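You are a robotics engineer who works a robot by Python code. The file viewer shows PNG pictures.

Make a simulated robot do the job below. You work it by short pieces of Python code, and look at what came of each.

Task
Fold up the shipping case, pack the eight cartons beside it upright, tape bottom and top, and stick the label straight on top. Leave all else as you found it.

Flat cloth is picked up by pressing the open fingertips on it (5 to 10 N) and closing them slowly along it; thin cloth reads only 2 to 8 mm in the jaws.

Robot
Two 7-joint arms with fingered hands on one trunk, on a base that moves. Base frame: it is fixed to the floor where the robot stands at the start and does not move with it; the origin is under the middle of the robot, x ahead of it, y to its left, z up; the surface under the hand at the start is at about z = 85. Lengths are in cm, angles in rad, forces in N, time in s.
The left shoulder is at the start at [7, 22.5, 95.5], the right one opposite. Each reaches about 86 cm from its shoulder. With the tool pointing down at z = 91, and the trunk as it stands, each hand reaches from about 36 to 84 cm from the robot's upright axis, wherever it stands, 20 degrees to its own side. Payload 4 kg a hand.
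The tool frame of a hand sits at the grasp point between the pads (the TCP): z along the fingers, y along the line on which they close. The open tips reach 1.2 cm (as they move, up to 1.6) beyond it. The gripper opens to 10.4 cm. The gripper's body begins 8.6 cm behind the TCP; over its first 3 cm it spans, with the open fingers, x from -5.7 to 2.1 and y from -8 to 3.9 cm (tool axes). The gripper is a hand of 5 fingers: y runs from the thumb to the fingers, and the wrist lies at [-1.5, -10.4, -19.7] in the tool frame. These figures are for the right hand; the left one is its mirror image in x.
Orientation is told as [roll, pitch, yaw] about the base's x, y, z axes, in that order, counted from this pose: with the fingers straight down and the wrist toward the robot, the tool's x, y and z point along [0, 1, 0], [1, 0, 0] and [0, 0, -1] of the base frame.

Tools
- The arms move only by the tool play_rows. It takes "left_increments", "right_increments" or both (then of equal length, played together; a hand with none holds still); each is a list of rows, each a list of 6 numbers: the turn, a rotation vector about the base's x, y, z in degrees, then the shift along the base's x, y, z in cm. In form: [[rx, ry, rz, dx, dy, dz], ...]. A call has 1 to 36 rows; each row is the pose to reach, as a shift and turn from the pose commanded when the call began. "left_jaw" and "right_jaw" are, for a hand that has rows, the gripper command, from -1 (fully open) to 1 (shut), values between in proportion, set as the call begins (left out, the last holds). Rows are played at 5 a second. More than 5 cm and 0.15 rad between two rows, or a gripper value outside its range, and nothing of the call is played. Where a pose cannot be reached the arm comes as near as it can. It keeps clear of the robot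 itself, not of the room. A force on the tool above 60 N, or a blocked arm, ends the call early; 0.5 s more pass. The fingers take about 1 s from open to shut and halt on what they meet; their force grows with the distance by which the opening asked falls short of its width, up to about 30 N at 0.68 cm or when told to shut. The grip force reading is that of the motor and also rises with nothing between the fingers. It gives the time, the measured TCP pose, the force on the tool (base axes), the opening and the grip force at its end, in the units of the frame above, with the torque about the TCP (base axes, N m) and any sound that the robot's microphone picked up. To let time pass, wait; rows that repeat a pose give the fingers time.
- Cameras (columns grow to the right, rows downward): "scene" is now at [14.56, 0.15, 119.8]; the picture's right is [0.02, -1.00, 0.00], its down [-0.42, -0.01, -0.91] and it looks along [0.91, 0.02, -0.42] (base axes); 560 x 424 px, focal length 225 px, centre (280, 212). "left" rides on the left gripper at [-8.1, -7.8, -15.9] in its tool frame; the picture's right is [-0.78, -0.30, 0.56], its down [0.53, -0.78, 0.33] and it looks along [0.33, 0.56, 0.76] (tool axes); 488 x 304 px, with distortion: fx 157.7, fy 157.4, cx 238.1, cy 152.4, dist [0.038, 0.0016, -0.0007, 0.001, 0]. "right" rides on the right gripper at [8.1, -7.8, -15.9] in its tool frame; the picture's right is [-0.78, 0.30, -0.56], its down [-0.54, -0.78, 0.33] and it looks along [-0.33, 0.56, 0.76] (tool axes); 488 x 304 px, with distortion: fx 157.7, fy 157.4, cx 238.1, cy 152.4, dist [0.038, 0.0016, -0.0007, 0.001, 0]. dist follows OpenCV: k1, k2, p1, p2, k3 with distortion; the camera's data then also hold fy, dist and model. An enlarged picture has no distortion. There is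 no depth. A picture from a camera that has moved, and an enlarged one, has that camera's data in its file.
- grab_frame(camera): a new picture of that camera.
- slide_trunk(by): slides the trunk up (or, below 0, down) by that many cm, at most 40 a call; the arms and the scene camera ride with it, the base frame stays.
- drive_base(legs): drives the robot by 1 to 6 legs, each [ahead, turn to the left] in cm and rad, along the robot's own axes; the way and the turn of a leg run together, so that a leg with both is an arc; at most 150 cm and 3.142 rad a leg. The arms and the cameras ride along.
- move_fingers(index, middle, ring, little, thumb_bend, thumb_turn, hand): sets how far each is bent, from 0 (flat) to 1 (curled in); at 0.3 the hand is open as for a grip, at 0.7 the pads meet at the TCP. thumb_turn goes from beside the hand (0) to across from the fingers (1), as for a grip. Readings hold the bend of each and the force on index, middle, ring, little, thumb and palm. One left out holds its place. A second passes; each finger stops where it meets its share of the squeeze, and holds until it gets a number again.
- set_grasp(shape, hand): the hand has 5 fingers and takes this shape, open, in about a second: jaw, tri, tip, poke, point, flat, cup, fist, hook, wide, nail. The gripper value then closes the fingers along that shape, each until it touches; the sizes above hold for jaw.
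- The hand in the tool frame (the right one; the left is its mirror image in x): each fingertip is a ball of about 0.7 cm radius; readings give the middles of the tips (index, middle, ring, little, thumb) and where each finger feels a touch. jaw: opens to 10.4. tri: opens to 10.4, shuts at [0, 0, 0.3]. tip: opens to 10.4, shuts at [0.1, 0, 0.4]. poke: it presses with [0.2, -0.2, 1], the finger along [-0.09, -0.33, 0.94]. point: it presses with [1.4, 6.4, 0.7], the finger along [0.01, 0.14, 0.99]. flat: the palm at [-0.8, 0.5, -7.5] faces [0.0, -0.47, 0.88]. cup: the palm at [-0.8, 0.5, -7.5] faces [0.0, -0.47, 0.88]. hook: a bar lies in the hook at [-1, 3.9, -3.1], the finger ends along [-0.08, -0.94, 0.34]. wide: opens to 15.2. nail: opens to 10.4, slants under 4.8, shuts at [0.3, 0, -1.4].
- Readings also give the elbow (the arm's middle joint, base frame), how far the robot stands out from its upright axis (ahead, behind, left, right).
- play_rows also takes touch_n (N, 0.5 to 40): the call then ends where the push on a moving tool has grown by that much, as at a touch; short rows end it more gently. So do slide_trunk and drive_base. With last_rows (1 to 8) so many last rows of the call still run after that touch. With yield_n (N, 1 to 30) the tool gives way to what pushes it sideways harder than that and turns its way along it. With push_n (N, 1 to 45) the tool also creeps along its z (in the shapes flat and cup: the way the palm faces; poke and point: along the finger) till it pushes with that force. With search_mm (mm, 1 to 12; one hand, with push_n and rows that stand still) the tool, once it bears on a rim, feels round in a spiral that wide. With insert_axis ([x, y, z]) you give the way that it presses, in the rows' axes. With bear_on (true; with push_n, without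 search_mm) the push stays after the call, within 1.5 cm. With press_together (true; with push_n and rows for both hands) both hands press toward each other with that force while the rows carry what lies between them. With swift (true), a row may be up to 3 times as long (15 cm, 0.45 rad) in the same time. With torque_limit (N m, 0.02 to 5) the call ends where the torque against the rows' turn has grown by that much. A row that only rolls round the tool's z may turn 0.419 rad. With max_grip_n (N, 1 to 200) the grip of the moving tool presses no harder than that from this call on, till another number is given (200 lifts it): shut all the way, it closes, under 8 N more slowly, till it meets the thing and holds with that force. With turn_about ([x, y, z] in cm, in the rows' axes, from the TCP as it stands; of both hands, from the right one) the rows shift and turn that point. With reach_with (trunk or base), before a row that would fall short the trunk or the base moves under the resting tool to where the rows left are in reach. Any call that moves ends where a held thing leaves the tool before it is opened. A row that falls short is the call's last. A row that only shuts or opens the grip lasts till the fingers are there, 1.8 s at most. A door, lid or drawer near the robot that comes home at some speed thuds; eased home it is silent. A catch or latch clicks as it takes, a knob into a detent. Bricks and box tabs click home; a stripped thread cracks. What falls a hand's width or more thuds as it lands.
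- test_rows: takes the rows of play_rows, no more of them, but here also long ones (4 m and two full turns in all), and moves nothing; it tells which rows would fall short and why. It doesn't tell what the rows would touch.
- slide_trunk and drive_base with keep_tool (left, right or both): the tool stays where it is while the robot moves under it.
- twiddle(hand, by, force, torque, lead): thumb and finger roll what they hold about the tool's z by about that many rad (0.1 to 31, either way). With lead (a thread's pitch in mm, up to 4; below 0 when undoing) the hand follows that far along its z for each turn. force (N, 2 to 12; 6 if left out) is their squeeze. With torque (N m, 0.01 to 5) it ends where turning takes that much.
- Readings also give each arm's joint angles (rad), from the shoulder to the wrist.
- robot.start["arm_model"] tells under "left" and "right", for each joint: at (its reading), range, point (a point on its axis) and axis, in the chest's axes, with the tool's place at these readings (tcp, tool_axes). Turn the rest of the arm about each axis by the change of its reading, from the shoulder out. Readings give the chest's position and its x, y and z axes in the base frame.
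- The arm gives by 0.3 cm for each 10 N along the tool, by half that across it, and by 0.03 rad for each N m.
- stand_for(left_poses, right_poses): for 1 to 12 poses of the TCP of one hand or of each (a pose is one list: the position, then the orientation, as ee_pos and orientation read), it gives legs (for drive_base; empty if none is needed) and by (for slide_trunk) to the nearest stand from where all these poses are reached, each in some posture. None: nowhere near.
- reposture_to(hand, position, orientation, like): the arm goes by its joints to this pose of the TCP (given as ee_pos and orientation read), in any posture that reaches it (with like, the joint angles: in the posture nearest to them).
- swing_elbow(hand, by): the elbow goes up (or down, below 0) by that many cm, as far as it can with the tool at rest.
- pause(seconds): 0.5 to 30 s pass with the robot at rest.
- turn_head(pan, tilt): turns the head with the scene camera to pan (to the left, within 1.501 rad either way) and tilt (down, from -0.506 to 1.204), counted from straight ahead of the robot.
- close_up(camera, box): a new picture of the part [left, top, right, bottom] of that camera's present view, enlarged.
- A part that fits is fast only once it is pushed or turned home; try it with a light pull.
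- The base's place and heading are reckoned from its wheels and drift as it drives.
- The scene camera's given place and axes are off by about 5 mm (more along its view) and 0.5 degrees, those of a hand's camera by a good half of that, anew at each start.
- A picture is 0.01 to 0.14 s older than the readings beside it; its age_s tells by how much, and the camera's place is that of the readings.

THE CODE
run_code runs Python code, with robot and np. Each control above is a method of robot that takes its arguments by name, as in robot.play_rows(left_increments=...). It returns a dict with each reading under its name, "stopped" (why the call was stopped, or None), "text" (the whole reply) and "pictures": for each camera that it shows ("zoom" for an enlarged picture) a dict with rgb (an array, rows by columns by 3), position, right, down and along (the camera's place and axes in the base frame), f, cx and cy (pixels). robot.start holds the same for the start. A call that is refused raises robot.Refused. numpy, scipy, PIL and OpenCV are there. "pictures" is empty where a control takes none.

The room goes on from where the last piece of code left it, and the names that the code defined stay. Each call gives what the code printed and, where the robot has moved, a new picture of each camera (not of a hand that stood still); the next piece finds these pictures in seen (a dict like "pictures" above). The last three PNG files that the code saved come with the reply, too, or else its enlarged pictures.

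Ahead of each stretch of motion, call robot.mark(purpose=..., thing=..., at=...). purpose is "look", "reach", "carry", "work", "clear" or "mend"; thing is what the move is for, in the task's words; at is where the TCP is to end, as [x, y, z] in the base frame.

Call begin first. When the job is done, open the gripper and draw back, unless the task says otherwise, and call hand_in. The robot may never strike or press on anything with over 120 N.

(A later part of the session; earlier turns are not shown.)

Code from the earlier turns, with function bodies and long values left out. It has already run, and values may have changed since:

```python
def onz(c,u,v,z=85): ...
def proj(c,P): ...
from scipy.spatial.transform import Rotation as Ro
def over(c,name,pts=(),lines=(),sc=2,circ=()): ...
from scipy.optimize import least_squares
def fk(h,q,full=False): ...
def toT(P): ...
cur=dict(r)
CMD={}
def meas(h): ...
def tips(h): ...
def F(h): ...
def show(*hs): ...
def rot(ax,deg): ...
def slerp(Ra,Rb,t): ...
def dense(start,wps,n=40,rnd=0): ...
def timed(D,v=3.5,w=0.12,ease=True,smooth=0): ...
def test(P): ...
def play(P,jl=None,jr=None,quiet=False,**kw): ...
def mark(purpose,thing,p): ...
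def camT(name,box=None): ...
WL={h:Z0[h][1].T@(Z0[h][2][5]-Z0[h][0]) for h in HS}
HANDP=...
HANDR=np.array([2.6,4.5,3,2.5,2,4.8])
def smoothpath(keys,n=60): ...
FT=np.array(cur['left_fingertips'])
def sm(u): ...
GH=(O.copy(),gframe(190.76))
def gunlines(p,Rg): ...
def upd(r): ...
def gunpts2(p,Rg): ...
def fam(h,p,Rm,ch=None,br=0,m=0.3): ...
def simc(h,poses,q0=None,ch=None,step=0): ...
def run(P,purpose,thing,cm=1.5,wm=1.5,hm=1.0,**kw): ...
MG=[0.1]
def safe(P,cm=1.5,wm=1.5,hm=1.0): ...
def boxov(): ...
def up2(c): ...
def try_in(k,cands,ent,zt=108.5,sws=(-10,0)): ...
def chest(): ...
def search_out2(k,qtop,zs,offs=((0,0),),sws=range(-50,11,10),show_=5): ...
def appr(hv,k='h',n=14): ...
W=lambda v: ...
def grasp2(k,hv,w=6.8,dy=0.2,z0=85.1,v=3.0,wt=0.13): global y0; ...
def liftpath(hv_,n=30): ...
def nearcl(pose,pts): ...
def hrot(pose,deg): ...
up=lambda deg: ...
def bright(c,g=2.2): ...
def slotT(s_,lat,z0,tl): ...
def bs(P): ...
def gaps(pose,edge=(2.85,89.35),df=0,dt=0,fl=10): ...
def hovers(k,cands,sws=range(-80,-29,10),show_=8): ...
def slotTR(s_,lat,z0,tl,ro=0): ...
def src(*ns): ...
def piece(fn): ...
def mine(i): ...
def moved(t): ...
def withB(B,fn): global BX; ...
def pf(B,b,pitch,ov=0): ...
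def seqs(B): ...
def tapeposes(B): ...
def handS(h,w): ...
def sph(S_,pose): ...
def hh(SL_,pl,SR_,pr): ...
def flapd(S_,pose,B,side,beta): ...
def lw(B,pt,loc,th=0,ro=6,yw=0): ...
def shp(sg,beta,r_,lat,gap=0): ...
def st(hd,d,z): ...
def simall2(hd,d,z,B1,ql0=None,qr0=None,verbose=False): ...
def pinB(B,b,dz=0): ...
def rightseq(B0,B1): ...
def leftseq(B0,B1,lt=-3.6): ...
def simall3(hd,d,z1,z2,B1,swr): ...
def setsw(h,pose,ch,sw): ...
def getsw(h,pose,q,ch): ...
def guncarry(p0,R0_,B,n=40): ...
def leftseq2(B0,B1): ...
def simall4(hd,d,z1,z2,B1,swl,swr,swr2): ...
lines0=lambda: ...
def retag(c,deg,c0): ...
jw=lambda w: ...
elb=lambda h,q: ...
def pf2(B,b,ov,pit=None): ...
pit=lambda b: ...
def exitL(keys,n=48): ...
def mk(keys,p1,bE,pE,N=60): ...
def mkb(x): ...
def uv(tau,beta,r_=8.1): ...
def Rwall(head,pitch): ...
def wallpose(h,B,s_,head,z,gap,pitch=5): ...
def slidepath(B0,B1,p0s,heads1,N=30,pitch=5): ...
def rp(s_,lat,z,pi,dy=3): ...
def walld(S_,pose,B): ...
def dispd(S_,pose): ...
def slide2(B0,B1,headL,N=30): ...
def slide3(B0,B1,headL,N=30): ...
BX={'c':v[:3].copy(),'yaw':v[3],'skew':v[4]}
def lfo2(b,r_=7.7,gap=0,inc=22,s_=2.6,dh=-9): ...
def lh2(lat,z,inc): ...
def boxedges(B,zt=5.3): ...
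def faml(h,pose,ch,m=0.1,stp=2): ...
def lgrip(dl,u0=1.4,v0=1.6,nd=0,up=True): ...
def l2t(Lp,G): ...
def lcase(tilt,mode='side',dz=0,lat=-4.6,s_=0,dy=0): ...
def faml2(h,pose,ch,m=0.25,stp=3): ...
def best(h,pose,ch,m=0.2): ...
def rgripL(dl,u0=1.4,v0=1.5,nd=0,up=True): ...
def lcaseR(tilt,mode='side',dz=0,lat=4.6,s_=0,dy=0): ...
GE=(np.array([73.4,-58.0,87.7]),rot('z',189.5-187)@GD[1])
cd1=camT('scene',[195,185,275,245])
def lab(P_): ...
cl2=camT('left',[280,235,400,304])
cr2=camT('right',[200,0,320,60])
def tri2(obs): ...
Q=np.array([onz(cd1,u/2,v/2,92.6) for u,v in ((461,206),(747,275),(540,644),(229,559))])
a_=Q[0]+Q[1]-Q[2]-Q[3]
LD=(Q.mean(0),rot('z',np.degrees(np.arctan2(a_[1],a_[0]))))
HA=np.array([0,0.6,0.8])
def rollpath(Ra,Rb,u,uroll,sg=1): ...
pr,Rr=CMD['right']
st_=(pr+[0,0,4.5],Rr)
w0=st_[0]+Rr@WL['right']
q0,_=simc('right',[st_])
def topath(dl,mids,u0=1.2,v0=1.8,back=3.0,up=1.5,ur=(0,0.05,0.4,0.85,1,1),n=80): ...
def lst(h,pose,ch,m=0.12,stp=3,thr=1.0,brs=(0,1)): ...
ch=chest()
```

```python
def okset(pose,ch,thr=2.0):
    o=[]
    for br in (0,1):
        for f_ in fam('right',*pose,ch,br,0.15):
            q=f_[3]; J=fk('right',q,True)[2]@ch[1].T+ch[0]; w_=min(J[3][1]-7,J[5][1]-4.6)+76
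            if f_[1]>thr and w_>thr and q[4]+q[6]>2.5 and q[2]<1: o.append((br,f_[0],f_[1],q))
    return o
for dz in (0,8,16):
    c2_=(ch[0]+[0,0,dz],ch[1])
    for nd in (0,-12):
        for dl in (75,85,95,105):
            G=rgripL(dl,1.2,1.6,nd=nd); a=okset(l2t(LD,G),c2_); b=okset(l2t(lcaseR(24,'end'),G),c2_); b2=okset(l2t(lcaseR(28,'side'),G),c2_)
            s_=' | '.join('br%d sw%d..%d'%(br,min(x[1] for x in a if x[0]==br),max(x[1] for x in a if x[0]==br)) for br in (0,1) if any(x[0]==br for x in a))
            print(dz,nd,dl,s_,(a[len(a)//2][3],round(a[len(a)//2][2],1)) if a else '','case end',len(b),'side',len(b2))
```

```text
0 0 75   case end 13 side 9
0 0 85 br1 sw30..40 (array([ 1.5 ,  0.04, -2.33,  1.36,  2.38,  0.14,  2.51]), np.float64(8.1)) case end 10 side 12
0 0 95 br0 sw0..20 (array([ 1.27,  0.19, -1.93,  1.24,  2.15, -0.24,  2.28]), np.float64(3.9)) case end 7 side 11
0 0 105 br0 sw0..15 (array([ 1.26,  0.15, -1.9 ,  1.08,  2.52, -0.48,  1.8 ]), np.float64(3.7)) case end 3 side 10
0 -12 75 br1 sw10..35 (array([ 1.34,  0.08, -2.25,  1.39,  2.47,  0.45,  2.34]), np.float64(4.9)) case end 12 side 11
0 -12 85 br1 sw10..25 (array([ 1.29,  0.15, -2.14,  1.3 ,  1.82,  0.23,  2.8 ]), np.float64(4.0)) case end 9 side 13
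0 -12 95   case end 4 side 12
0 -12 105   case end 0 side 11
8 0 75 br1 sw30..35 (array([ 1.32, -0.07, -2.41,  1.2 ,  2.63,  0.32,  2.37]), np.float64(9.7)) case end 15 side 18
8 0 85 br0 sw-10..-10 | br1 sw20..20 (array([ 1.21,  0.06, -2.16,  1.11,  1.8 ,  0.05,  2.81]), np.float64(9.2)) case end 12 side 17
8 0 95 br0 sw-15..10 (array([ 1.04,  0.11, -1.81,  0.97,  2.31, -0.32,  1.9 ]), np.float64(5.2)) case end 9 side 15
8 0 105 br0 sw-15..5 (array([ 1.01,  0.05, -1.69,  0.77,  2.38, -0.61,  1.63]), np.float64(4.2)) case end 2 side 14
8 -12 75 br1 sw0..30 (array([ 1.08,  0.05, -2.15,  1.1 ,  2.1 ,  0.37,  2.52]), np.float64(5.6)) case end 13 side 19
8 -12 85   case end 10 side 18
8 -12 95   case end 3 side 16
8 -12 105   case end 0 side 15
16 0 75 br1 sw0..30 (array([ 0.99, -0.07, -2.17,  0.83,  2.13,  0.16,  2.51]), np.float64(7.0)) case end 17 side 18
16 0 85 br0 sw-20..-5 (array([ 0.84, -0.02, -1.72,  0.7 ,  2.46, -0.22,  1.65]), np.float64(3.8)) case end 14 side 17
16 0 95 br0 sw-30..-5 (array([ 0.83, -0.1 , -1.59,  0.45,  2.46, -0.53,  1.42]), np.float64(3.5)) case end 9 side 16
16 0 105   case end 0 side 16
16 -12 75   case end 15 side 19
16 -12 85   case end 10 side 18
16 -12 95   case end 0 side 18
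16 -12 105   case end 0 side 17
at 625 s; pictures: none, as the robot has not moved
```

```python
def topath2(G,mids,dz,back=0.3,side=4.0,up=0.6,ur=(0,0.08,0.5,0.92,1,1),n=80):
    g=l2t(LD,G); hv=(g[0]-back*LD[1][:,0]-side*LD[1][:,1]+[0,0,up],g[1]); w1=hv[0]+hv[1]@WL['right']; w0_=w0+[0,0,dz]
    W_=smoothpath([w0_]+mids+[w1+[1,-6,5],w1],n); U=smoothpath([(u,) for u in ur],n)[:,0]
    D=[]
    for w,u in zip(W_,U):
        Rm=rollpath(Rr,g[1],u,u); D.append((w-Rm@WL['right'],Rm))
    return D,g,hv
G=rgripL(95,1.2,1.5)
for dz in (0,6,10):
  c2_=(ch[0]+[0,0,dz],ch[1])
  for k,mids in enumerate(([w0+[2,2,7+dz*.5],(66,-52,126),(68,-32,122)],[w0+[5,2,7+dz*.5],(74,-52,126),(74,-32,122)],[w0+[2,2,9+dz*.5],(68,-52,134),(70,-32,130)])):
    D,g,hv=topath2(G,mids,dz); Pp=timed({'right':D},v=4,w=0.135)['right']
    for m in (0.3,0.1):
        MG[0]=m; q,o=simc('right',Pp+[g],q0=q0,ch=c2_); print(dz,k,m,len(Pp),o,q,'box',min(walld(handS('right',6),x,BX) for x in Pp))
```

```text
0 0 0.3 28 (-5.1, 3.5, 17.3, 0.0) [ 0.69  0.11 -0.95  1.25  1.18 -0.86  2.39] box 3.6
0 0 0.1 28 (-5.1, 3.5, 17.3, 0.0) [ 0.69  0.11 -0.95  1.25  1.18 -0.86  2.39] box 3.6
0 1 0.3 29 (-4.6, 4.7, 19.0, 0.0) [ 0.66  0.08 -0.88  1.25  1.13 -0.9   2.37] box 3.7
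0 1 0.1 29 (-4.6, 4.7, 19.0, 0.0) [ 0.66  0.08 -0.88  1.25  1.13 -0.9   2.37] box 3.7
0 2 0.3 30 (-5.6, 2.4, 18.5, 0.0) [ 0.76  0.15 -1.06  1.25  1.26 -0.78  2.43] box 3.6
0 2 0.1 30 (-5.6, 2.4, 18.5, 0.0) [ 0.76  0.15 -1.06  1.25  1.26 -0.78  2.43] box 3.6
6 0 0.3 28 (-5.6, 5.1, 17.4, 0.0) [ 0.59  0.01 -0.8   1.06  1.16 -0.85  2.14] box 7.0
6 0 0.1 28 (-5.6, 5.1, 17.4, 0.0) [ 0.59  0.01 -0.8   1.06  1.16 -0.85  2.14] box 7.0
6 1 0.3 28 (-5.4, 5.3, 19.0, 0.0) [ 0.57 -0.01 -0.76  1.06  1.12 -0.87  2.13] box 7.0
6 1 0.1 28 (-5.4, 5.3, 19.0, 0.0) [ 0.57 -0.01 -0.76  1.06  1.12 -0.87  2.13] box 7.0
6 2 0.3 30 (-5.4, 3.8, 18.5, 0.0) [ 0.65  0.06 -0.94  1.06  1.26 -0.77  2.18] box 7.1
6 2 0.1 30 (-5.4, 3.8, 18.5, 0.0) [ 0.65  0.06 -0.94  1.06  1.26 -0.77  2.18] box 7.1
10 0 0.3 28 (-6.6, 5.7, 17.4, 0.0) [ 0.56 -0.07 -0.7   0.89  1.16 -0.83  1.95] box 8.8
10 0 0.1 28 (-6.6, 5.7, 17.4, 0.0) [ 0.56 -0.07 -0.7   0.89  1.16 -0.83  1.95] box 8.8
10 1 0.3 28 (-6.6, 5.7, 19.0, 0.0) [ 0.55 -0.08 -0.68  0.89  1.14 -0.84  1.94] box 8.8
10 1 0.1 28 (-6.6, 5.7, 19.0, 0.0) [ 0.55 -0.08 -0.68  0.89  1.14 -0.84  1.94] box 8.8
10 2 0.3 29 (-6.1, 4.7, 18.5, 0.0) [ 0.6  -0.03 -0.84  0.89  1.28 -0.76  1.98] box 8.7
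10 2 0.1 29 (-6.1, 4.7, 18.5, 0.0) [ 0.6  -0.03 -0.84  0.89  1.28 -0.76  1.98] box 8.7
at 625 s; pictures: none, as the robot has not moved
```

```python
def carryL(G,g,tilt=28,lat=4.6,hov=2.0,n=80):
    L0=(LD[0],LD[1]); Le=lcaseR(tilt,'side',dz=hov,lat=lat); ax=LD[1][:,0]
    ge=l2t(Le,G)
    keys=[g[0],g[0]-1.0*ax+[0,-0.3,2.2],g[0]-1.5*ax+[0,-4,6.5],(69,-12,104.5),(67.5,-30,105),ge[0]+[0,1,2.2],ge[0]]
    U=smoothpath([(u,) for u in (0,0.03,0.12,0.45,0.85,1,1)],n)[:,0]
    return [(p,slerp(g[1],ge[1],u)) for p,u in zip(smoothpath(keys,n),U)]
def elb(q,ch): return (fk('right',q,True)[2]@ch[1].T+ch[0])[3]
for dz in (0,6):
  c2_=(ch[0]+[0,0,dz],ch[1])
  D,g,hv=topath2(G,[w0+[4,2,7+dz*.5],(71,-52,125),(72,-34,121)],dz); k=48
  Pa=timed({'right':D[:k]},v=4,w=0.135)['right']; Pb=timed({'right':D[k-1:]},v=4,w=0.135)['right']
  MG[0]=0.1; q,o=simc('right',Pa,q0=q0,ch=c2_); print('dz',dz,'mid',D[k-1][0],o,q,elb(q,c2_),getsw('right',D[k-1],q,c2_))
  for sw in (-10,0,10,20,30):
    q1=setsw('right',D[k-1],c2_,sw)
    for m in (0.3,0.1):
        MG[0]=m; q,o=simc('right',Pb+[g],q0=q1,ch=c2_); C2=timed({'right':carryL(G,g)},v=3.5,w=0.1)['right']; q2,o2=simc('right',C2+[l2t(lcaseR(28),G)],q0=q,ch=c2_)
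        print('  sw',sw,m,elb(q1,c2_).round(0),o,q,'| case',o2,q2)
```

```text
dz 0 mid [ 73.79 -14.84 110.52] (7.0, 4.5, 21.6, 0.0) [ 0.71  0.73 -0.55  1.76  1.59 -1.29  2.18] [ 49.79 -52.97 109.81] -40
  sw -10 0.3 [ 51. -58. 120.] (-1.3, 12.3, 18.9, 0.0) [ 1.    0.23 -1.48  1.25  1.57 -0.52  2.5 ] | case (-0.4, 3.4, 17.3, 0.0) [ 1.19  1.38 -1.45  1.7   1.92 -1.33  1.59]
  sw -10 0.1 [ 51. -58. 120.] (-1.3, 12.3, 18.9, 0.0) [ 1.    0.23 -1.48  1.25  1.57 -0.52  2.5 ] | case (-0.4, 3.4, 17.3, 0.0) [ 1.19  1.38 -1.45  1.7   1.92 -1.33  1.59]
  sw 0 0.3 [ 52. -58. 124.] (1.9, 12.0, 18.9, 0.0) [ 1.17  0.22 -1.75  1.25  1.84 -0.35  2.44] | case (3.3, 3.5, 17.3, 0.0) [ 1.52  1.37 -1.84  1.7   1.98 -1.27  1.57]
  sw 0 0.1 [ 52. -58. 124.] (1.9, 12.0, 18.9, 0.0) [ 1.17  0.22 -1.75  1.25  1.84 -0.35  2.44] | case (3.3, 3.5, 17.3, 0.0) [ 1.52  1.37 -1.84  1.7   1.98 -1.27  1.57]
  sw 10 0.3 [ 53. -58. 128.] (4.4, 12.4, 18.9, 0.0) [ 1.3   0.18 -1.97  1.25  2.25 -0.22  2.22] | case (5.9, 3.8, 17.3, 0.0) [ 1.87  1.33 -2.26  1.7   2.07 -1.19  1.52]
  sw 10 0.1 [ 53. -58. 128.] (4.4, 12.4, 18.9, 0.0) [ 1.3   0.18 -1.97  1.25  2.25 -0.22  2.22] | case (5.9, 3.8, 17.3, 0.0) [ 1.88  1.33 -2.27  1.7   2.07 -1.19  1.52]
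  sw 20 0.3 [ 53. -57. 132.] (5.3, 13.5, 18.9, 0.0) [ 1.35  0.15 -2.06  1.25  2.56 -0.18  1.99] | case (6.7, 3.8, 17.3, 0.0) [ 1.87  1.33 -2.26  1.7   2.07 -1.19  1.52]
  sw 20 0.1 [ 53. -57. 132.] (5.6, 13.6, 18.9, 0.0) [ 1.36  0.15 -2.09  1.25  2.66 -0.17  1.91] | case (6.9, 4.2, 17.3, 0.0) [ 2.02  1.29 -2.46  1.7   2.13 -1.14  1.49]
  sw 30 0.3 [ 54. -56. 134.] (5.7, 14.3, 18.9, 0.0) [ 1.37  0.14 -2.1   1.25  2.71 -0.17  1.87] | case (7.0, 3.8, 17.3, 0.0) [ 1.87  1.33 -2.26  1.7   2.07 -1.19  1.52]
  sw 30 0.1 [ 54. -56. 134.] (5.8, 14.4, 18.9, 0.0) [ 1.38  0.14 -2.11  1.25  2.75 -0.17  1.83] | case (7.1, 4.2, 17.3, 0.0) [ 2.02  1.3  -2.46  1.7   2.13 -1.14  1.49]
dz 6 mid [ 73.79 -14.84 110.52] (7.9, 5.3, 21.8, 0.0) [ 0.56  0.64 -0.46  1.7   1.49 -1.29  2.06] [ 47.47 -51.13 111.93] -45
  sw -10 0.3 [ 51. -57. 123.] (0.2, 13.0, 18.9, 0.0) [ 0.87  0.15 -1.41  1.06  1.65 -0.51  2.23] | case (1.3, 4.0, 17.3, 0.0) [ 1.06  1.32 -1.46  1.62  1.89 -1.21  1.52]
  sw -10 0.1 [ 51. -57. 123.] (0.2, 13.0, 18.9, 0.0) [ 0.87  0.15 -1.41  1.06  1.65 -0.51  2.23] | case (1.3, 4.0, 17.3, 0.0) [ 1.06  1.32 -1.46  1.62  1.89 -1.21  1.52]
  sw 0 0.3 [ 52. -57. 127.] (3.1, 12.7, 18.9, 0.0) [ 0.99  0.16 -1.64  1.06  1.92 -0.39  2.17] | case (4.7, 4.2, 17.3, 0.0) [ 1.37  1.31 -1.84  1.62  1.98 -1.14  1.49]
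  sw 0 0.1 [ 52. -57. 127.] (3.1, 12.7, 18.9, 0.0) [ 0.99  0.16 -1.64  1.06  1.92 -0.39  2.17] | case (4.7, 4.2, 17.3, 0.0) [ 1.37  1.31 -1.84  1.62  1.98 -1.14  1.49]
  sw 10 0.3 [ 53. -57. 131.] (5.5, 13.1, 18.9, 0.0) [ 1.1   0.14 -1.84  1.06  2.26 -0.29  2.  ] | case (7.3, 4.7, 17.3, 0.0) [ 1.69  1.26 -2.25  1.62  2.1  -1.04  1.44]
  sw 10 0.1 [ 53. -57. 131.] (5.5, 13.1, 18.9, 0.0) [ 1.1   0.14 -1.84  1.06  2.26 -0.29  2.  ] | case (7.3, 4.7, 17.3, 0.0) [ 1.69  1.26 -2.25  1.62  2.1  -1.04  1.44]
  sw 20 0.3 [ 54. -56. 135.] (6.7, 14.2, 18.9, 0.0) [ 1.16  0.12 -1.96  1.06  2.55 -0.25  1.82] | case (8.5, 4.7, 17.3, 0.0) [ 1.69  1.26 -2.26  1.62  2.1  -1.04  1.44]
  sw 20 0.1 [ 54. -56. 135.] (7.1, 14.2, 18.9, 0.0) [ 1.18  0.11 -2.    1.06  2.66 -0.24  1.74] | case (8.8, 5.2, 17.3, 0.0) [ 1.83  1.22 -2.46  1.62  2.19 -0.98  1.39]
  sw 30 0.3 [ 55. -55. 136.] (7.3, 14.9, 18.9, 0.0) [ 1.19  0.11 -2.02  1.06  2.71 -0.23  1.7 ] | case (8.9, 4.7, 17.3, 0.0) [ 1.69  1.26 -2.26  1.62  2.1  -1.04  1.44]
  sw 30 0.1 [ 55. -55. 136.] (7.5, 15.0, 18.9, 0.0) [ 1.19  0.1  -2.03  1.06  2.75 -0.23  1.67] | case (9.0, 5.2, 17.3, 0.0) [ 1.83  1.22 -2.46  1.62  2.18 -0.98  1.39]
at 625 s; pictures: none, as the robot has not moved
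```

```python
def dispd2(S_,pose):
    a,ra=sph(S_,pose); q=(a-LD[0])@LD[1]; out=[]
    for c_,h_ in (((2.8,0,-3.9),(5.45,6.0,3.75)),((-3.0,0,-0.3),(0.45,5.15,0.2))):
        d=np.abs(q-c_)-h_; dd=np.linalg.norm(np.maximum(d,0),axis=1)+np.minimum(d.max(1),0)-ra; out.append(round(float(dd.min()),2))
    return out
S0=handS('right',0.1); S3=handS('right',3.0)
for dz in (0,6):
  c2_=(ch[0]+[0,0,dz],ch[1])
  for nd in (0,8,15):
    for dl in (75,82,88,95):
        G=rgripL(dl,1.1,1.4,nd=nd); g=l2t(LD,G); a=okset(g,c2_,3.0)
        s_=' | '.join('br%d sw%d..%d'%(br,min(x[1] for x in a if x[0]==br),max(x[1] for x in a if x[0]==br)) for br in (0,1) if any(x[0]==br for x in a))
        print(dz,nd,dl,dispd2(S0,g),dispd2(S3,g),s_,a[len(a)//2][3] if a else '')
```

```text
0 0 75 [0.7, -0.05] [0.7, 1.09]  
0 0 82 [0.57, -0.06] [0.6, 1.09] br1 sw35..40 [ 1.55  0.   -2.41  1.4   2.51  0.24  2.49]
0 0 88 [0.3, -0.06] [0.31, 1.09] br1 sw30..30 [ 1.46  0.09 -2.25  1.34  2.08  0.06  2.7 ]
0 0 95 [-0.01, -0.05] [-0.03, 1.09] br0 sw10..20 [ 1.32  0.17 -2.01  1.26  2.35 -0.2   2.15]
0 8 75 [0.72, -0.03] [0.78, 1.1]  
0 8 82 [0.64, -0.05] [0.68, 1.09]  
0 8 88 [0.32, -0.06] [0.33, 1.08]  
0 8 95 [-0.05, -0.06] [-0.08, 1.07] br0 sw0..30 [ 1.37  0.15 -1.99  1.27  1.89 -0.33  2.64]
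0 15 75 [0.75, -0.01] [0.85, 1.09]  
0 15 82 [0.69, -0.04] [0.75, 1.06]  
0 15 88 [0.33, -0.06] [0.37, 1.03]  
0 15 95 [-0.09, -0.08] [-0.11, 1.01] br0 sw0..40 [ 1.45  0.09 -2.05  1.26  1.86 -0.42  2.77]
6 0 75 [0.7, -0.05] [0.7, 1.09]  
6 0 82 [0.57, -0.06] [0.6, 1.09] br1 sw25..35 [ 1.33  0.02 -2.31  1.23  2.4   0.18  2.42]
6 0 88 [0.3, -0.06] [0.31, 1.09] br0 sw-5..15 [ 1.12  0.15 -1.9   1.16  1.7  -0.14  2.68]
6 0 95 [-0.01, -0.05] [-0.03, 1.09] br0 sw-5..10 [ 1.12  0.14 -1.88  1.07  2.33 -0.27  1.96]
6 8 75 [0.72, -0.03] [0.78, 1.1]  
6 8 82 [0.64, -0.05] [0.68, 1.09]  
6 8 88 [0.32, -0.06] [0.33, 1.08]  
6 8 95 [-0.05, -0.06] [-0.08, 1.07] br0 sw-15..25 [ 1.17  0.12 -1.87  1.1   1.86 -0.37  2.46]
6 15 75 [0.75, -0.01] [0.85, 1.09]  
6 15 82 [0.69, -0.04] [0.75, 1.06]  
6 15 88 [0.33, -0.06] [0.37, 1.03] br0 sw40..40 [ 1.48 -0.08 -2.4   1.18  2.12 -0.12  2.83]
6 15 95 [-0.09, -0.08] [-0.11, 1.01] br0 sw-15..40 [ 1.29  0.06 -2.02  1.11  1.86 -0.41  2.63]
at 625 s; pictures: none, as the robot has not moved
```

```python
G=rgripL(92,1.0,1.4); g=l2t(LD,G)
Rmid=rot('z',-3)@g[1]; pmid=np.array([70.0,-16.5,106.0]); wm=pmid+Rmid@WL['right']; print(wm)
pr,Rr=CMD['right']; w0=pr+[0,0,3.8]+Rr@WL['right']
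W_=smoothpath([w0,w0+[1.2,0.3,4.5],(66,-60,124),(69,-50,124),wm+[0.3,-4,2.2],wm],80); U=smoothpath([(u,) for u in (0,0.03,0.3,0.68,0.94,1)],80)[:,0]
D=[]
for w,u in zip(W_,U):
    Rm=rollpath(Rr,Rmid,u,u); D.append((w-Rm@WL['right'],Rm))
Pa=[(pr+[0,0,d],Rr) for d in (-0.2,-0.3,-0.3,0.3,1.6,3.4)]+timed({'right':D},v=3.9,w=0.138)['right']; print(len(Pa))
SWd=handS('right',12.8)
print('box',[walld(SWd,x,BX) for x in Pa])
def flatS():
    S_=[(*f,0.9) for f in FT]+[(*(f*0.5+np.array([1.5,1,-7.5])*0.5),1.2) for f in FT]+[(*p_,r_) for p_,r_ in zip(HANDP['left'],HANDR)]+[(1.5,-10.4,-19.7,4.8)]
    return np.array(S_)
SF=flatS(); print('hands',min(hh(SF,meas('left'),SWd,x) for x in Pa))
def gund(S_,pose):
    a,ra=sph(S_,pose); gq=gunpts2(*GE); return round(float((np.linalg.norm(a[:,None]-gq[None],axis=2)-ra[:,None]).min()),1)
print('gun',[gund(SWd,x) for x in Pa[:16]])
print(test({'right':Pa})); print(safe({'right':Pa})); print(simc('right',Pa,step=4))
```

```text
[ 65.7  -35.8  116.45]
29
box [1.9, 1.9, 1.9, 1.9, 1.9, 1.9, 2.0, 4.0, 5.9, 7.4, 8.5, 9.2, 9.5, 9.3, 9.1, 9.0, 8.7, 8.4, 8.3, 8.3, 8.2, 8.2, 7.9, 7.2, 6.3, 5.3, 4.2, 3.8, 3.5]
hands 12.1
gun [0.7, 0.6, 0.6, 0.9, 1.3, 2.7, 4.9, 8.3, 10.9, 13.1, 15.1, 16.4, 17.3, 17.8, 18.0, 18.2]
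every row is in reach
right 0.1 card/wall/hand/err (10.2, 3.8, 15.7, 0.0) q_end [ 0.49  0.87 -0.55  1.97  1.54 -1.06  2.5 ] 
True
r 3 e0.0 el [ 29.22 -62.04 108.67] wr [ 60.16 -64.95 108.85] card 15.6 wall 6.4 hand 22.6 [-0.3   0.91  0.4   1.6   1.6  -1.44 -1.2 ]
r 7 e0.0 el [ 31.19 -63.91 111.81] wr [ 61.69 -64.48 117.7 ] card 15.8 wall 5.1 hand 21.6 [-0.25  1.03  0.48  1.7   1.71 -1.53 -0.9 ]
r 11 e0.0 el [ 35.24 -65.08 115.55] wr [ 65.07 -61.33 123.38] card 15.7 wall 3.9 hand 22.1 [-0.04  1.17  0.29  1.71  1.84 -1.49 -0.21]
r 15 e0.0 el [ 38.01 -64.81 116.76] wr [ 67.28 -57.32 124.  ] card 15.3 wall 4.2 hand 20.5 [ 0.19  1.21  0.01  1.72  1.89 -1.39  0.41]
r 19 e0.0 el [ 40.94 -63.28 115.68] wr [ 68.78 -52.29 124.  ] card 14.2 wall 5.7 hand 21.1 [ 0.41  1.14 -0.2   1.76  1.86 -1.34  1.06]
r 23 e0.0 el [ 42.74 -61.62 114.04] wr [ 68.17 -46.01 122.69] card 13.1 wall 7.4 hand 20.2 [ 0.49  1.06 -0.34  1.87  1.79 -1.24  1.73]
r 27 e0.0 el [ 44.06 -58.28 110.03] wr [ 65.79 -37.29 117.28] card 10.8 wall 10.7 hand 15.9 [ 0.48  0.91 -0.52  1.97  1.59 -1.08  2.42]
r 28 e0.0 el [ 44.5  -57.34 109.23] wr [ 65.7  -35.81 116.44] card 10.2 wall 11.7 hand 15.7 [ 0.49  0.87 -0.55  1.97  1.54 -1.06  2.5 ]
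(array([ 0.49,  0.87, -0.55,  1.97,  1.54, -1.06,  2.5 ]), (10.2, 3.8, 15.7, 0.0))
at 625 s; pictures: scene
```

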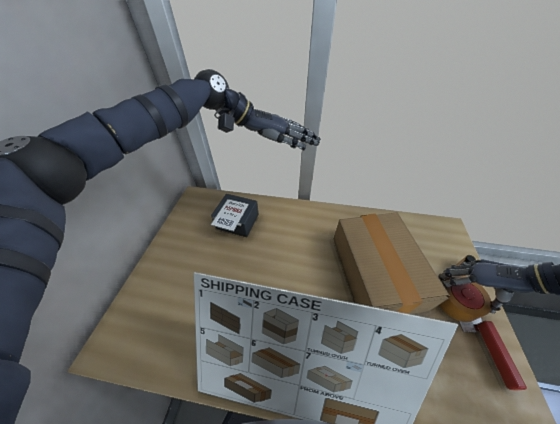

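```python
mark('clear','tape gun',Pa[5][0])
r=play({'right':Pa[:6]},jr=jw(12.8)); print(cur.get('right_touch'))
if not r['stopped'] and cur['right_width']>12 and abs(F('right')[2])<2:
    r=run({'right':Pa[6:]},'reach','label')
cs=camT('scene'); cg4=camT('scene',[425,235,560,400]); over(cg4,'a.png',lines=gunlines(*GH))
cr=camT('right'); over(cr,'b.png',pts=list(Q))
```

```text
r p [ 61.9  -53.77  92.76] err [ 0.15 -0.09  0.06] 0.2deg F [-0.13 -0.18  0.9 ] w 12.72 ff [0.1, 0.0, 0.1, 0.0, 0.0, 0.0] el [ 29.28 -62.39 109.49] q [-0.307, 0.948, 0.452, 1.649, 1.634, -1.478, -1.141]
None
right 0.1 card/wall/hand/err (10.1, 3.9, 15.7, 0.0) q_end [ 0.49  0.87 -0.54  1.97  1.54 -1.07  2.49] 
r p [ 70.02 -16.55 105.99] err [ 0.02 -0.05 -0.01] 0.4deg F [0.34 0.25 0.5 ] w 12.72 ff [0.1, 0.0, 0.0, 0.1, 0.1, 0.0] el [ 44.59 -56.79 108.89] q [0.485, 0.857, -0.529, 1.967, 1.531, -1.087, 2.505]
at 632 s; pictures: scene, right, a.png, b.png
```

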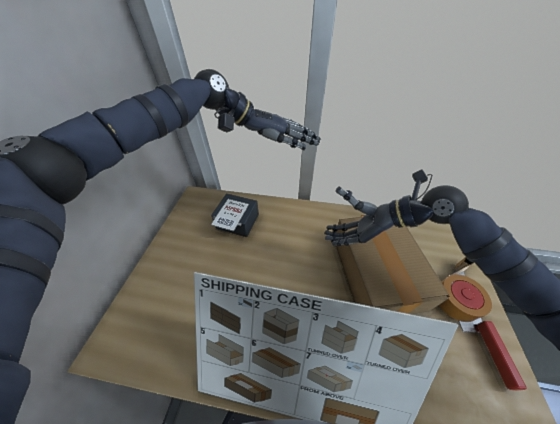

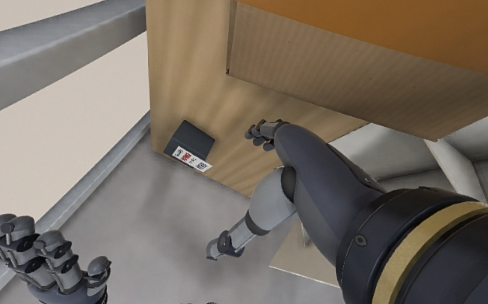

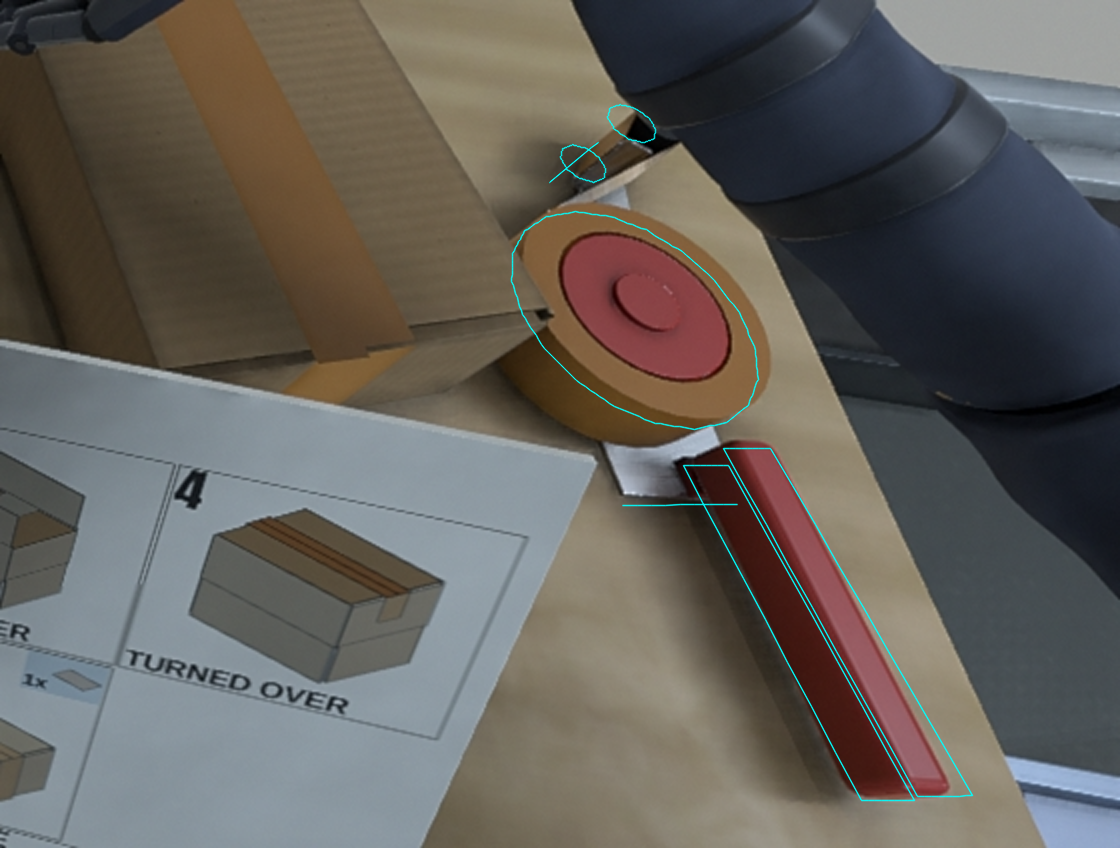

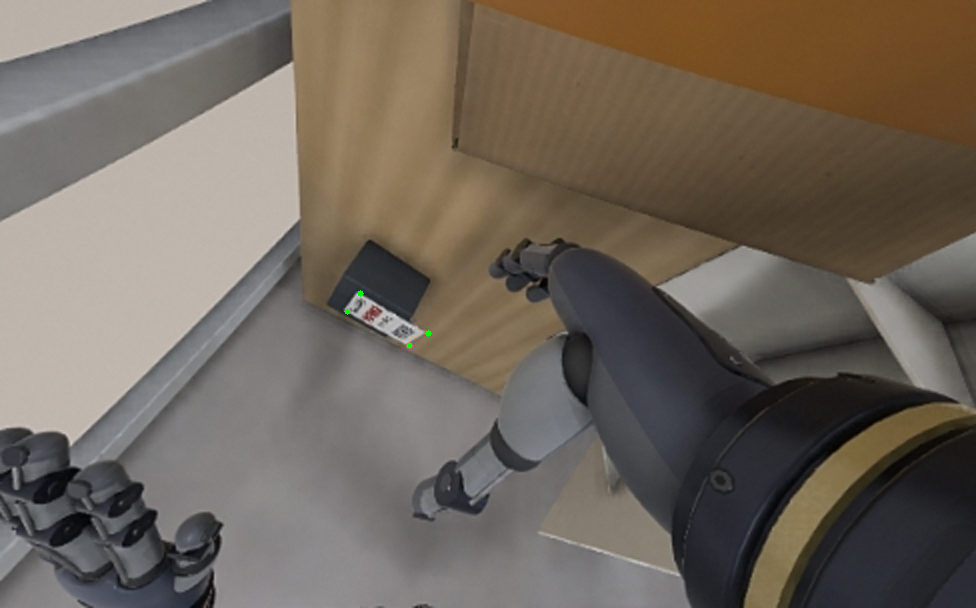

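```python
mark('reach','label',g[0])
r=upd(robot.set_grasp(shape='tip',hand='right')); print(cur['right_fingertips'],cur['right_bend'],cur['right_width'])
ch=chest(); lst('right',CMD['right'],ch,stp=2,brs=(0,))
cd1=camT('scene',[195,185,275,245]); cq=camT('right',[150,105,230,185]); over(cq,'a.png',pts=list(Q)); cr=camT('right',[170,90,370,290]); over(bright(cr),'b.png'); chd=camT('scene',[310,165,430,260]); over(chd,'c.png')
```

```text
[[-0.05, 5.93, 0.26], [-0.98, -0.35, -4.23], [-2.48, -0.72, -4.94], [-3.66, -0.77, -5.31], [0.13, -5.94, 0.18]] [0.3, 0.9, 0.91, 0.91, 0.33, 0.97] 9.91
  br 0 -65 el [ 42. -46. 100.] card 3.5 wall 22.8 [ 0.31  0.41 -0.08  1.97  1.25 -1.57  2.41]
  br 0 -55 el [ 42. -50. 102.] card 6.1 wall 19.0 [ 0.33  0.55 -0.19  1.97  1.34 -1.42  2.45]
  br 0 -45 el [ 43. -53. 104.] card 8.1 wall 15.5 [ 0.38  0.69 -0.32  1.97  1.42 -1.28  2.48]
  br 0 -35 el [ 44. -56. 108.] card 9.6 wall 12.7 [ 0.45  0.82 -0.47  1.97  1.51 -1.13  2.5 ]
  br 0 -25 el [ 45. -59. 111.] card 10.9 wall 10.4 [ 0.57  0.94 -0.67  1.97  1.59 -0.98  2.5 ]
  br 0 -15 el [ 46. -60. 115.] card 12.0 wall 8.9 [ 0.75  1.04 -0.92  1.97  1.69 -0.83  2.49]
  br 0 -5 el [ 48. -61. 119.] card 13.0 wall 8.1 [ 1.02  1.1  -1.26  1.97  1.81 -0.68  2.45]
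  br 0 5 el [ 49. -61. 124.] card 13.9 wall 8.1 [ 1.33  1.12 -1.64  1.97  1.97 -0.54  2.36]
  br 0 15 el [ 50. -60. 128.] card 14.5 wall 8.8 [ 1.63  1.08 -2.02  1.97  2.2  -0.41  2.2 ]
  br 0 25 el [ 51. -59. 132.] card 15.1 wall 10.3 [ 1.87  1.   -2.32  1.97  2.59 -0.31  1.89]
at 633 s; pictures: scene, right, a.png, b.png, c.png
```

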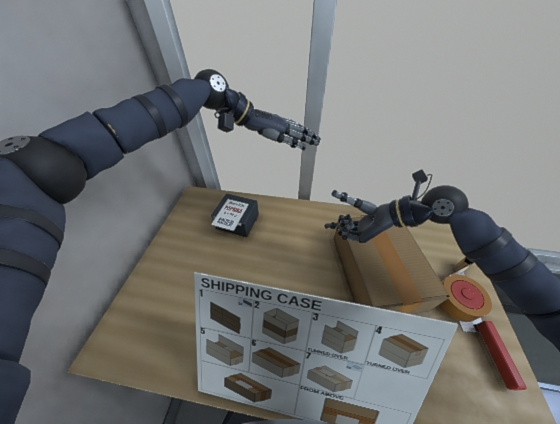

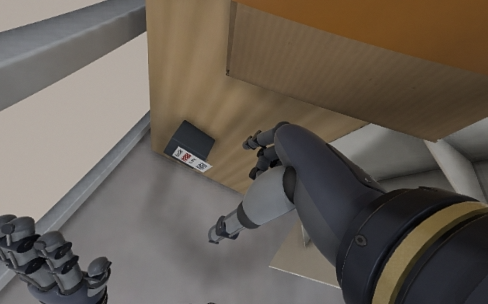

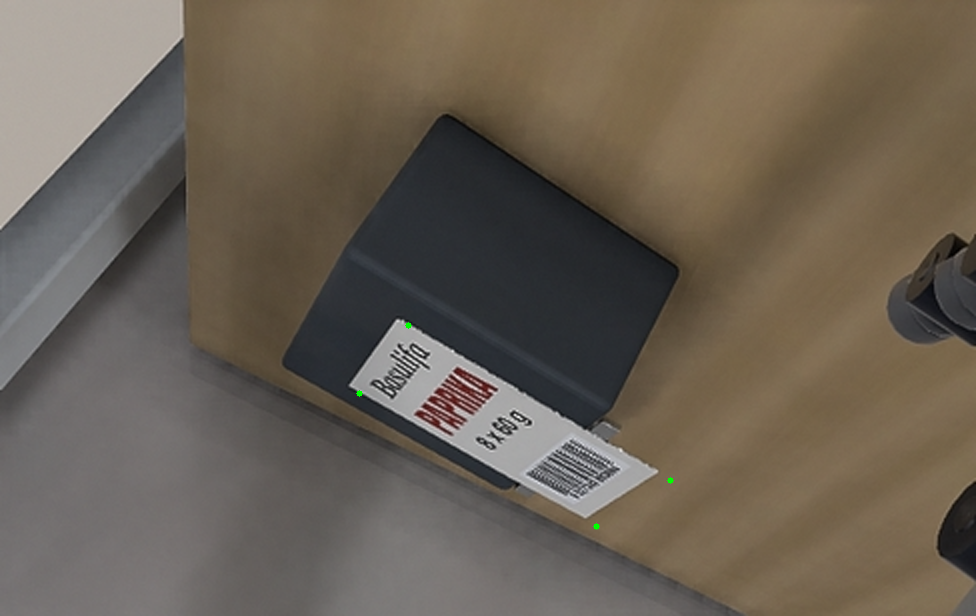

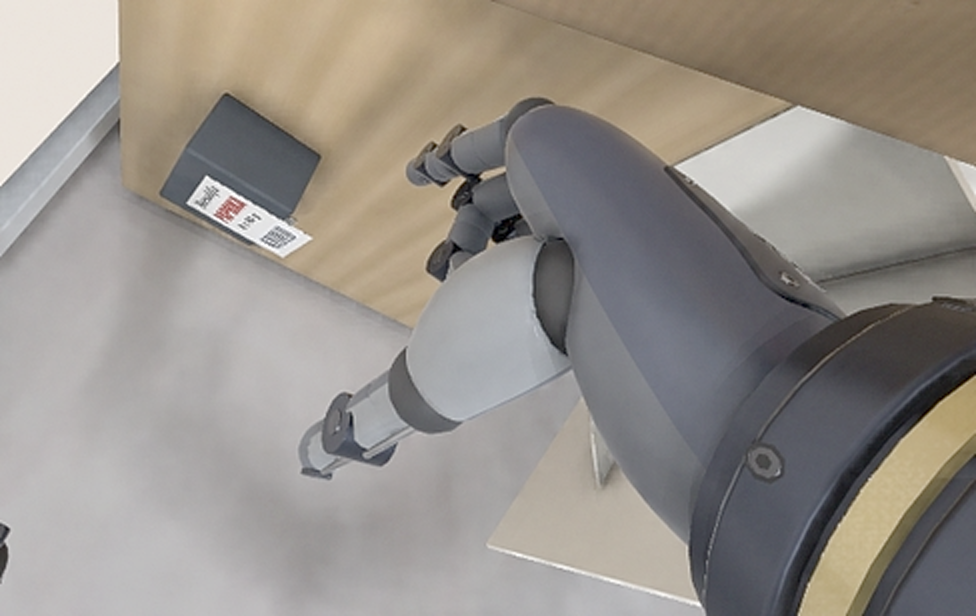

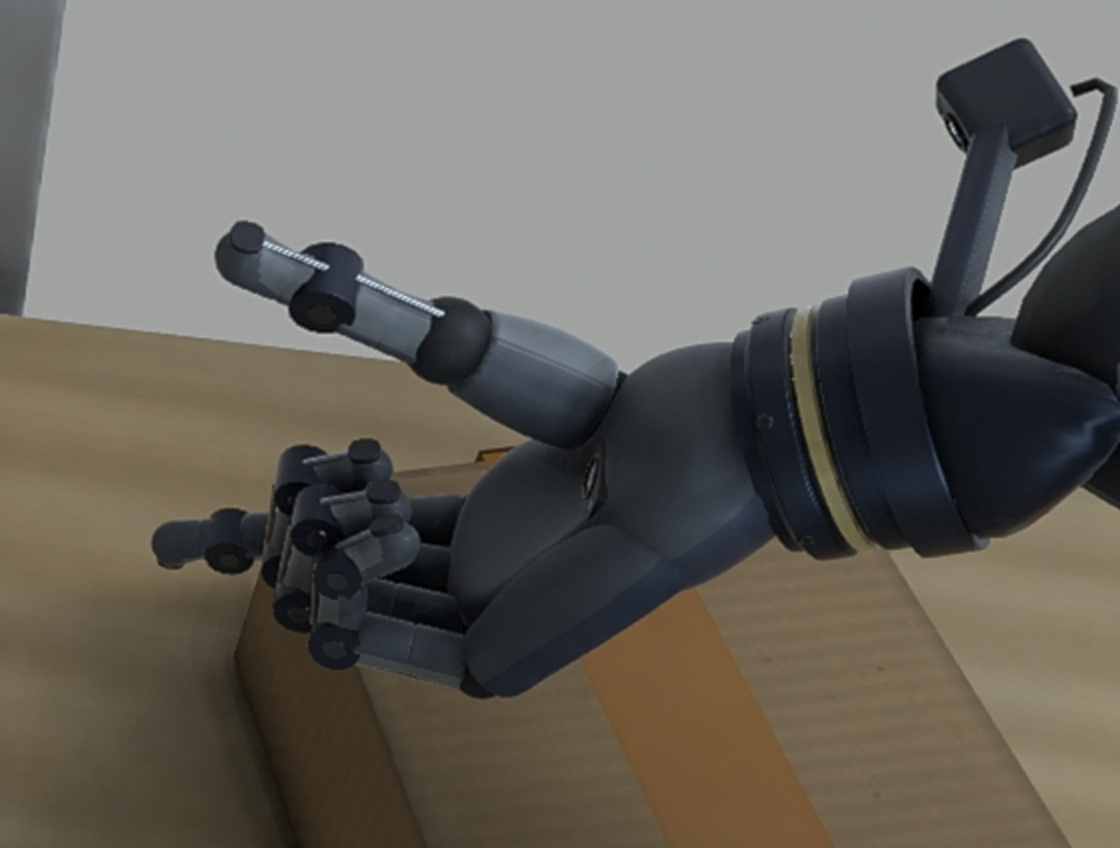

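```python
sc_=((461,206),(747,275),(540,644),(229,559)); rc_=((350,386),(401,320),(658,471),(585,518))
Q2=[]
for a,b in zip(sc_,rc_):
    x,e=tri2([(cd1,*a),(cq,*b)]); Q2.append(x); print(x,e)
Q2=np.array(Q2); a_=Q2[0]+Q2[1]-Q2[2]-Q2[3]; print([np.linalg.norm(Q2[i]-Q2[(i+1)%4]).round(2) for i in range(4)])
LD=(Q2.mean(0),rot('z',np.degrees(np.arctan2(a_[1],a_[0])))); print(LD)
def tipS(w):
    S_=handS('right',w); o=w/2+0.7; T_=[]
    pip=(np.interp(o,[0.7,3.65,5.9],[3.7,5.2,6.2]),np.interp(o,[0.7,3.65,5.9],[-2.2,-2.6,-3.3])); dip=(np.interp(o,[0.7,3.65,5.9],[2.3,4.9,6.4]),np.interp(o,[0.7,3.65,5.9],[-0.2,-0.5,-1.0]))
    ch_=[np.array([(1.2,2.9,-7.0),(0.6,*pip),(0.22,*dip),(0,o,0.35)])]
    for xm,tp in ((-0.9,(-0.98,-0.35,-4.23)),(-2.9,(-2.48,-0.72,-4.94)),(-4.8,(-3.66,-0.77,-5.31))):
        ch_.append(np.array([(xm,2.9,-7.0),((xm+tp[0])/2,2.7,tp[2]+2.1),(tp[0],0.1,tp[2]+1.9),tp]))
    for P_ in ch_:
        for i in range(3):
            for t in (0,0.33,0.67): T_.append((*(P_[i]+(P_[i+1]-P_[i])*t),(1.05,0.9,0.8)[i]))
        T_.append((*P_[3],0.72))
    return np.vstack([np.array(T_),S_[28:]])
S0=tipS(0.1); S3=tipS(3.0)
def apath(G,n=60,side=4.5):
    g=l2t(LD,G); hv=(g[0]-0.3*LD[1][:,0]-side*LD[1][:,1]+[0,0,0.2],g[1]); p0,Ra=CMD['right']
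    Kp=smoothpath([p0,p0+[0,7,-2.0],hv[0]+[-0.5,-6,4.5],hv[0]+[0,-1.5,0.5],hv[0]],n)
    return [(p,slerp(Ra,g[1],sm(i/(n-1)))) for i,p in enumerate(Kp)],g,hv
for dl in (88,92,96):
    G=rgripL(dl,1.1,1.3); D,g,hv=apath(G); print(dl,dispd2(S0,g),dispd2(S3,g))
    Pb=timed({'right':D},v=3.5,w=0.12)['right']
    for sw in (10,15,20):
        q1=setsw('right',CMD['right'],ch,sw)
        for m in (0.3,0.1):
            MG[0]=m; q,o=simc('right',Pb+dense(hv,[g],4),q0=q1); C2=timed({'right':carryL(G,g)},v=3.5,w=0.1)['right']; q2,o2=simc('right',C2+[l2t(lcaseR(28),G)],q0=q)
            print('  sw',sw,m,elb(q1,ch).round(0),o,q,'| case',o2,q2)
```

```text
[82.26 16.98 92.25] 2.3
[81.12  9.31 92.36] 1.6
[69.78 10.86 92.16] 3.1
[70.83 18.51 92.13] 3.1
[np.float64(7.75), np.float64(11.44), np.float64(7.72), np.float64(11.53)]
(array([76.  , 13.91, 92.22]), array([[ 0.99,  0.13,  0.  ],
       [-0.13,  0.99, -0.  ],
       [-0.  ,  0.  ,  1.  ]]))
88 [0.47, 0.52] [0.54, 1.37]
  sw 10 0.3 [ 50. -61. 126.] (7.0, 9.5, 15.5, 0.0) [ 1.45  0.08 -2.25  1.32  2.08  0.06  2.7 ] | case (8.7, 2.7, 15.6, 0.0) [ 1.89  1.42 -2.26  1.78  2.01 -1.12  1.62]
  sw 10 0.1 [ 50. -61. 126.] (7.4, 9.5, 15.5, 0.0) [ 1.48  0.06 -2.3   1.32  1.93  0.09  2.9 ] | case (9.2, 2.6, 15.6, 0.0) [ 1.84  1.43 -2.2   1.78  2.   -1.13  1.63]
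  sw 15 0.3 [ 50. -60. 128.] (7.0, 10.1, 15.5, 0.0) [ 1.45  0.08 -2.25  1.32  2.08  0.06  2.7 ] | case (8.7, 2.7, 15.6, 0.0) [ 1.89  1.42 -2.26  1.78  2.01 -1.12  1.62]
  sw 15 0.1 [ 50. -60. 128.] (6.9, 10.1, 15.5, 0.0) [ 1.44  0.09 -2.24  1.32  2.15  0.05  2.63] | case (8.5, 2.7, 15.6, 0.0) [ 1.98  1.41 -2.36  1.78  2.03 -1.1   1.61]
  sw 20 0.3 [ 51. -60. 130.] (6.5, 10.9, 15.5, 0.1) [ 1.43  0.1  -2.21  1.32  2.56  0.03  2.19] | case (8.0, 2.7, 15.6, 0.0) [ 1.95  1.41 -2.33  1.78  2.02 -1.1   1.62]
  sw 20 0.1 [ 51. -60. 130.] (6.6, 10.9, 15.5, 0.0) [ 1.43  0.1  -2.21  1.32  2.43  0.03  2.32] | case (8.1, 2.8, 15.6, 0.0) [ 2.06  1.4  -2.46  1.78  2.05 -1.08  1.6 ]
92 [0.19, 0.52] [0.26, 1.23]
  sw 10 0.3 [ 50. -61. 126.] (3.9, 9.5, 15.7, 0.0) [ 1.28  0.18 -1.96  1.27  1.91 -0.18  2.58] | case (5.8, 3.1, 16.6, 0.0) [ 1.77  1.39 -2.13  1.73  2.02 -1.19  1.58]
  sw 10 0.1 [ 50. -61. 126.] (3.2, 9.5, 15.7, 0.0) [ 1.24  0.2  -1.89  1.27  1.79 -0.22  2.64] | case (4.9, 3.1, 16.6, 0.0) [ 1.63  1.4  -1.96  1.73  1.99 -1.21  1.59]
  sw 15 0.3 [ 50. -60. 128.] (4.6, 10.1, 15.7, 0.0) [ 1.32  0.16 -2.02  1.27  2.08 -0.14  2.46] | case (6.4, 3.2, 16.6, 0.0) [ 1.84  1.38 -2.21  1.73  2.03 -1.17  1.57]
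  sw 15 0.1 [ 50. -60. 128.] (4.6, 10.1, 15.7, 0.0) [ 1.32  0.16 -2.02  1.27  2.08 -0.14  2.46] | case (6.4, 3.2, 16.6, 0.0) [ 1.84  1.38 -2.21  1.73  2.03 -1.17  1.57]
  sw 20 0.3 [ 51. -60. 130.] (5.3, 10.9, 15.7, 0.0) [ 1.36  0.14 -2.09  1.27  2.37 -0.1   2.23] | case (6.9, 3.3, 16.6, 0.0) [ 1.88  1.38 -2.25  1.73  2.04 -1.16  1.57]
  sw 20 0.1 [ 51. -60. 130.] (5.3, 10.9, 15.7, 0.0) [ 1.36  0.14 -2.09  1.27  2.37 -0.1   2.23] | case (6.9, 3.5, 16.6, 0.0) [ 2.04  1.34 -2.46  1.73  2.1  -1.12  1.54]
96 [-0.09, 0.52] [-0.02, 1.05]
  sw 10 0.3 [ 50. -61. 126.] (2.0, 9.6, 15.7, 0.0) [ 1.18  0.2  -1.78  1.22  1.94 -0.34  2.36] | case (3.4, 3.6, 17.7, 0.0) [ 1.58  1.36 -1.91  1.68  2.   -1.28  1.55]
  sw 10 0.1 [ 50. -61. 126.] (2.0, 9.6, 15.7, 0.0) [ 1.18  0.2  -1.78  1.22  1.94 -0.34  2.36] | case (3.4, 3.6, 17.7, 0.0) [ 1.58  1.36 -1.91  1.68  2.   -1.28  1.55]
  sw 15 0.3 [ 50. -60. 128.] (3.1, 10.1, 15.7, 0.0) [ 1.24  0.19 -1.88  1.22  2.12 -0.28  2.27] | case (4.7, 3.7, 17.7, 0.0) [ 1.75  1.35 -2.11  1.68  2.04 -1.24  1.53]
  sw 15 0.1 [ 50. -60. 128.] (3.1, 10.1, 15.7, 0.0) [ 1.24  0.19 -1.88  1.22  2.12 -0.28  2.27] | case (4.7, 3.7, 17.7, 0.0) [ 1.75  1.35 -2.11  1.68  2.04 -1.24  1.53]
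  sw 20 0.3 [ 51. -60. 130.] (4.2, 10.9, 15.7, 0.0) [ 1.3   0.17 -1.98  1.22  2.36 -0.23  2.11] | case (5.7, 3.9, 17.7, 0.0) [ 1.87  1.33 -2.26  1.68  2.07 -1.21  1.51]
  sw 20 0.1 [ 51. -60. 130.] (4.2, 10.9, 15.7, 0.0) [ 1.3   0.17 -1.98  1.22  2.36 -0.23  2.11] | case (5.7, 4.0, 17.7, 0.0) [ 1.95  1.31 -2.36  1.68  2.11 -1.18  1.49]
at 633 s; pictures: none, as the robot has not moved
```

```python
mark('reach','label',g[0])
r=upd(robot.swing_elbow(hand='right',by=20)); show('right'); print(r['stopped'])
G=rgripL(92,1.0,1.3); D,g,hv=apath(G,side=4.2)
Pb=timed({'right':D},v=3.5,w=0.12)
print('box',[walld(tipS(8),x,BX) for x in Pb['right']],'disp',[min(dispd2(tipS(6),x)) for x in Pb['right']],'hands',min(hh(SF,meas('left'),tipS(10),x) for x in Pb['right']))
if toT(cur['right_elbow'])[2]>125:
    r=run(Pb,'reach','label',cm=2.5,jr=1-2*3.0/10.4,max_grip_n=10)
    print(cur['right_fingertips'])
    cd1=camT('scene',[195,180,295,255]); over(cd1,'a.png',pts=list(Q2)+list(tips('right')[[0,4]])); cq=camT('right',[130,90,290,210]); over(bright(cq),'b.png',pts=list(Q2)+list(tips('right')[[0,4]]))
```

```text
r p [ 70.25 -16.42 105.98] err [ 0.25  0.08 -0.02] 0.3deg F [0.64 0.21 0.2 ] w 9.33 ff [0.0, 0.1, 0.1, 0.0, 0.1, 0.0] el [ 50.66 -59.93 127.89] q [1.674, 1.075, -2.058, 1.967, 2.234, -0.405, 2.192]
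None
box [5.4, 6.3, 7.2, 8.2, 9.5, 9.5, 8.8, 8.2, 8.4, 9.2] disp [24.27, 21.19, 18.1, 15.03, 12.03, 9.13, 6.44, 4.24, 2.3, 1.73] hands 10.5
right 0.1 card/wall/hand/err (5.9, 10.1, 15.7, 0.0) q_end [ 1.39  0.27 -2.11  1.44  2.13 -0.06  2.43] 
r p [70.29  7.62 92.37] err [ 0.24  0.04 -0.05] 0.4deg F [ 1.17 -0.28  0.8 ] w 3.14 ff [0.0, 0.0, 0.0, 0.0, 0.0, 0.0] el [ 60.75 -36.48 120.53] q [1.379, 0.269, -2.101, 1.422, 2.162, -0.073, 2.395]
[[-0.06, 2.18, 0.42], [-0.88, -0.38, -4.63], [-2.48, -0.74, -5.53], [-3.51, -0.81, -6.2], [-0.02, -2.27, 0.2]]
at 639 s; pictures: scene, right, a.png, b.png
```

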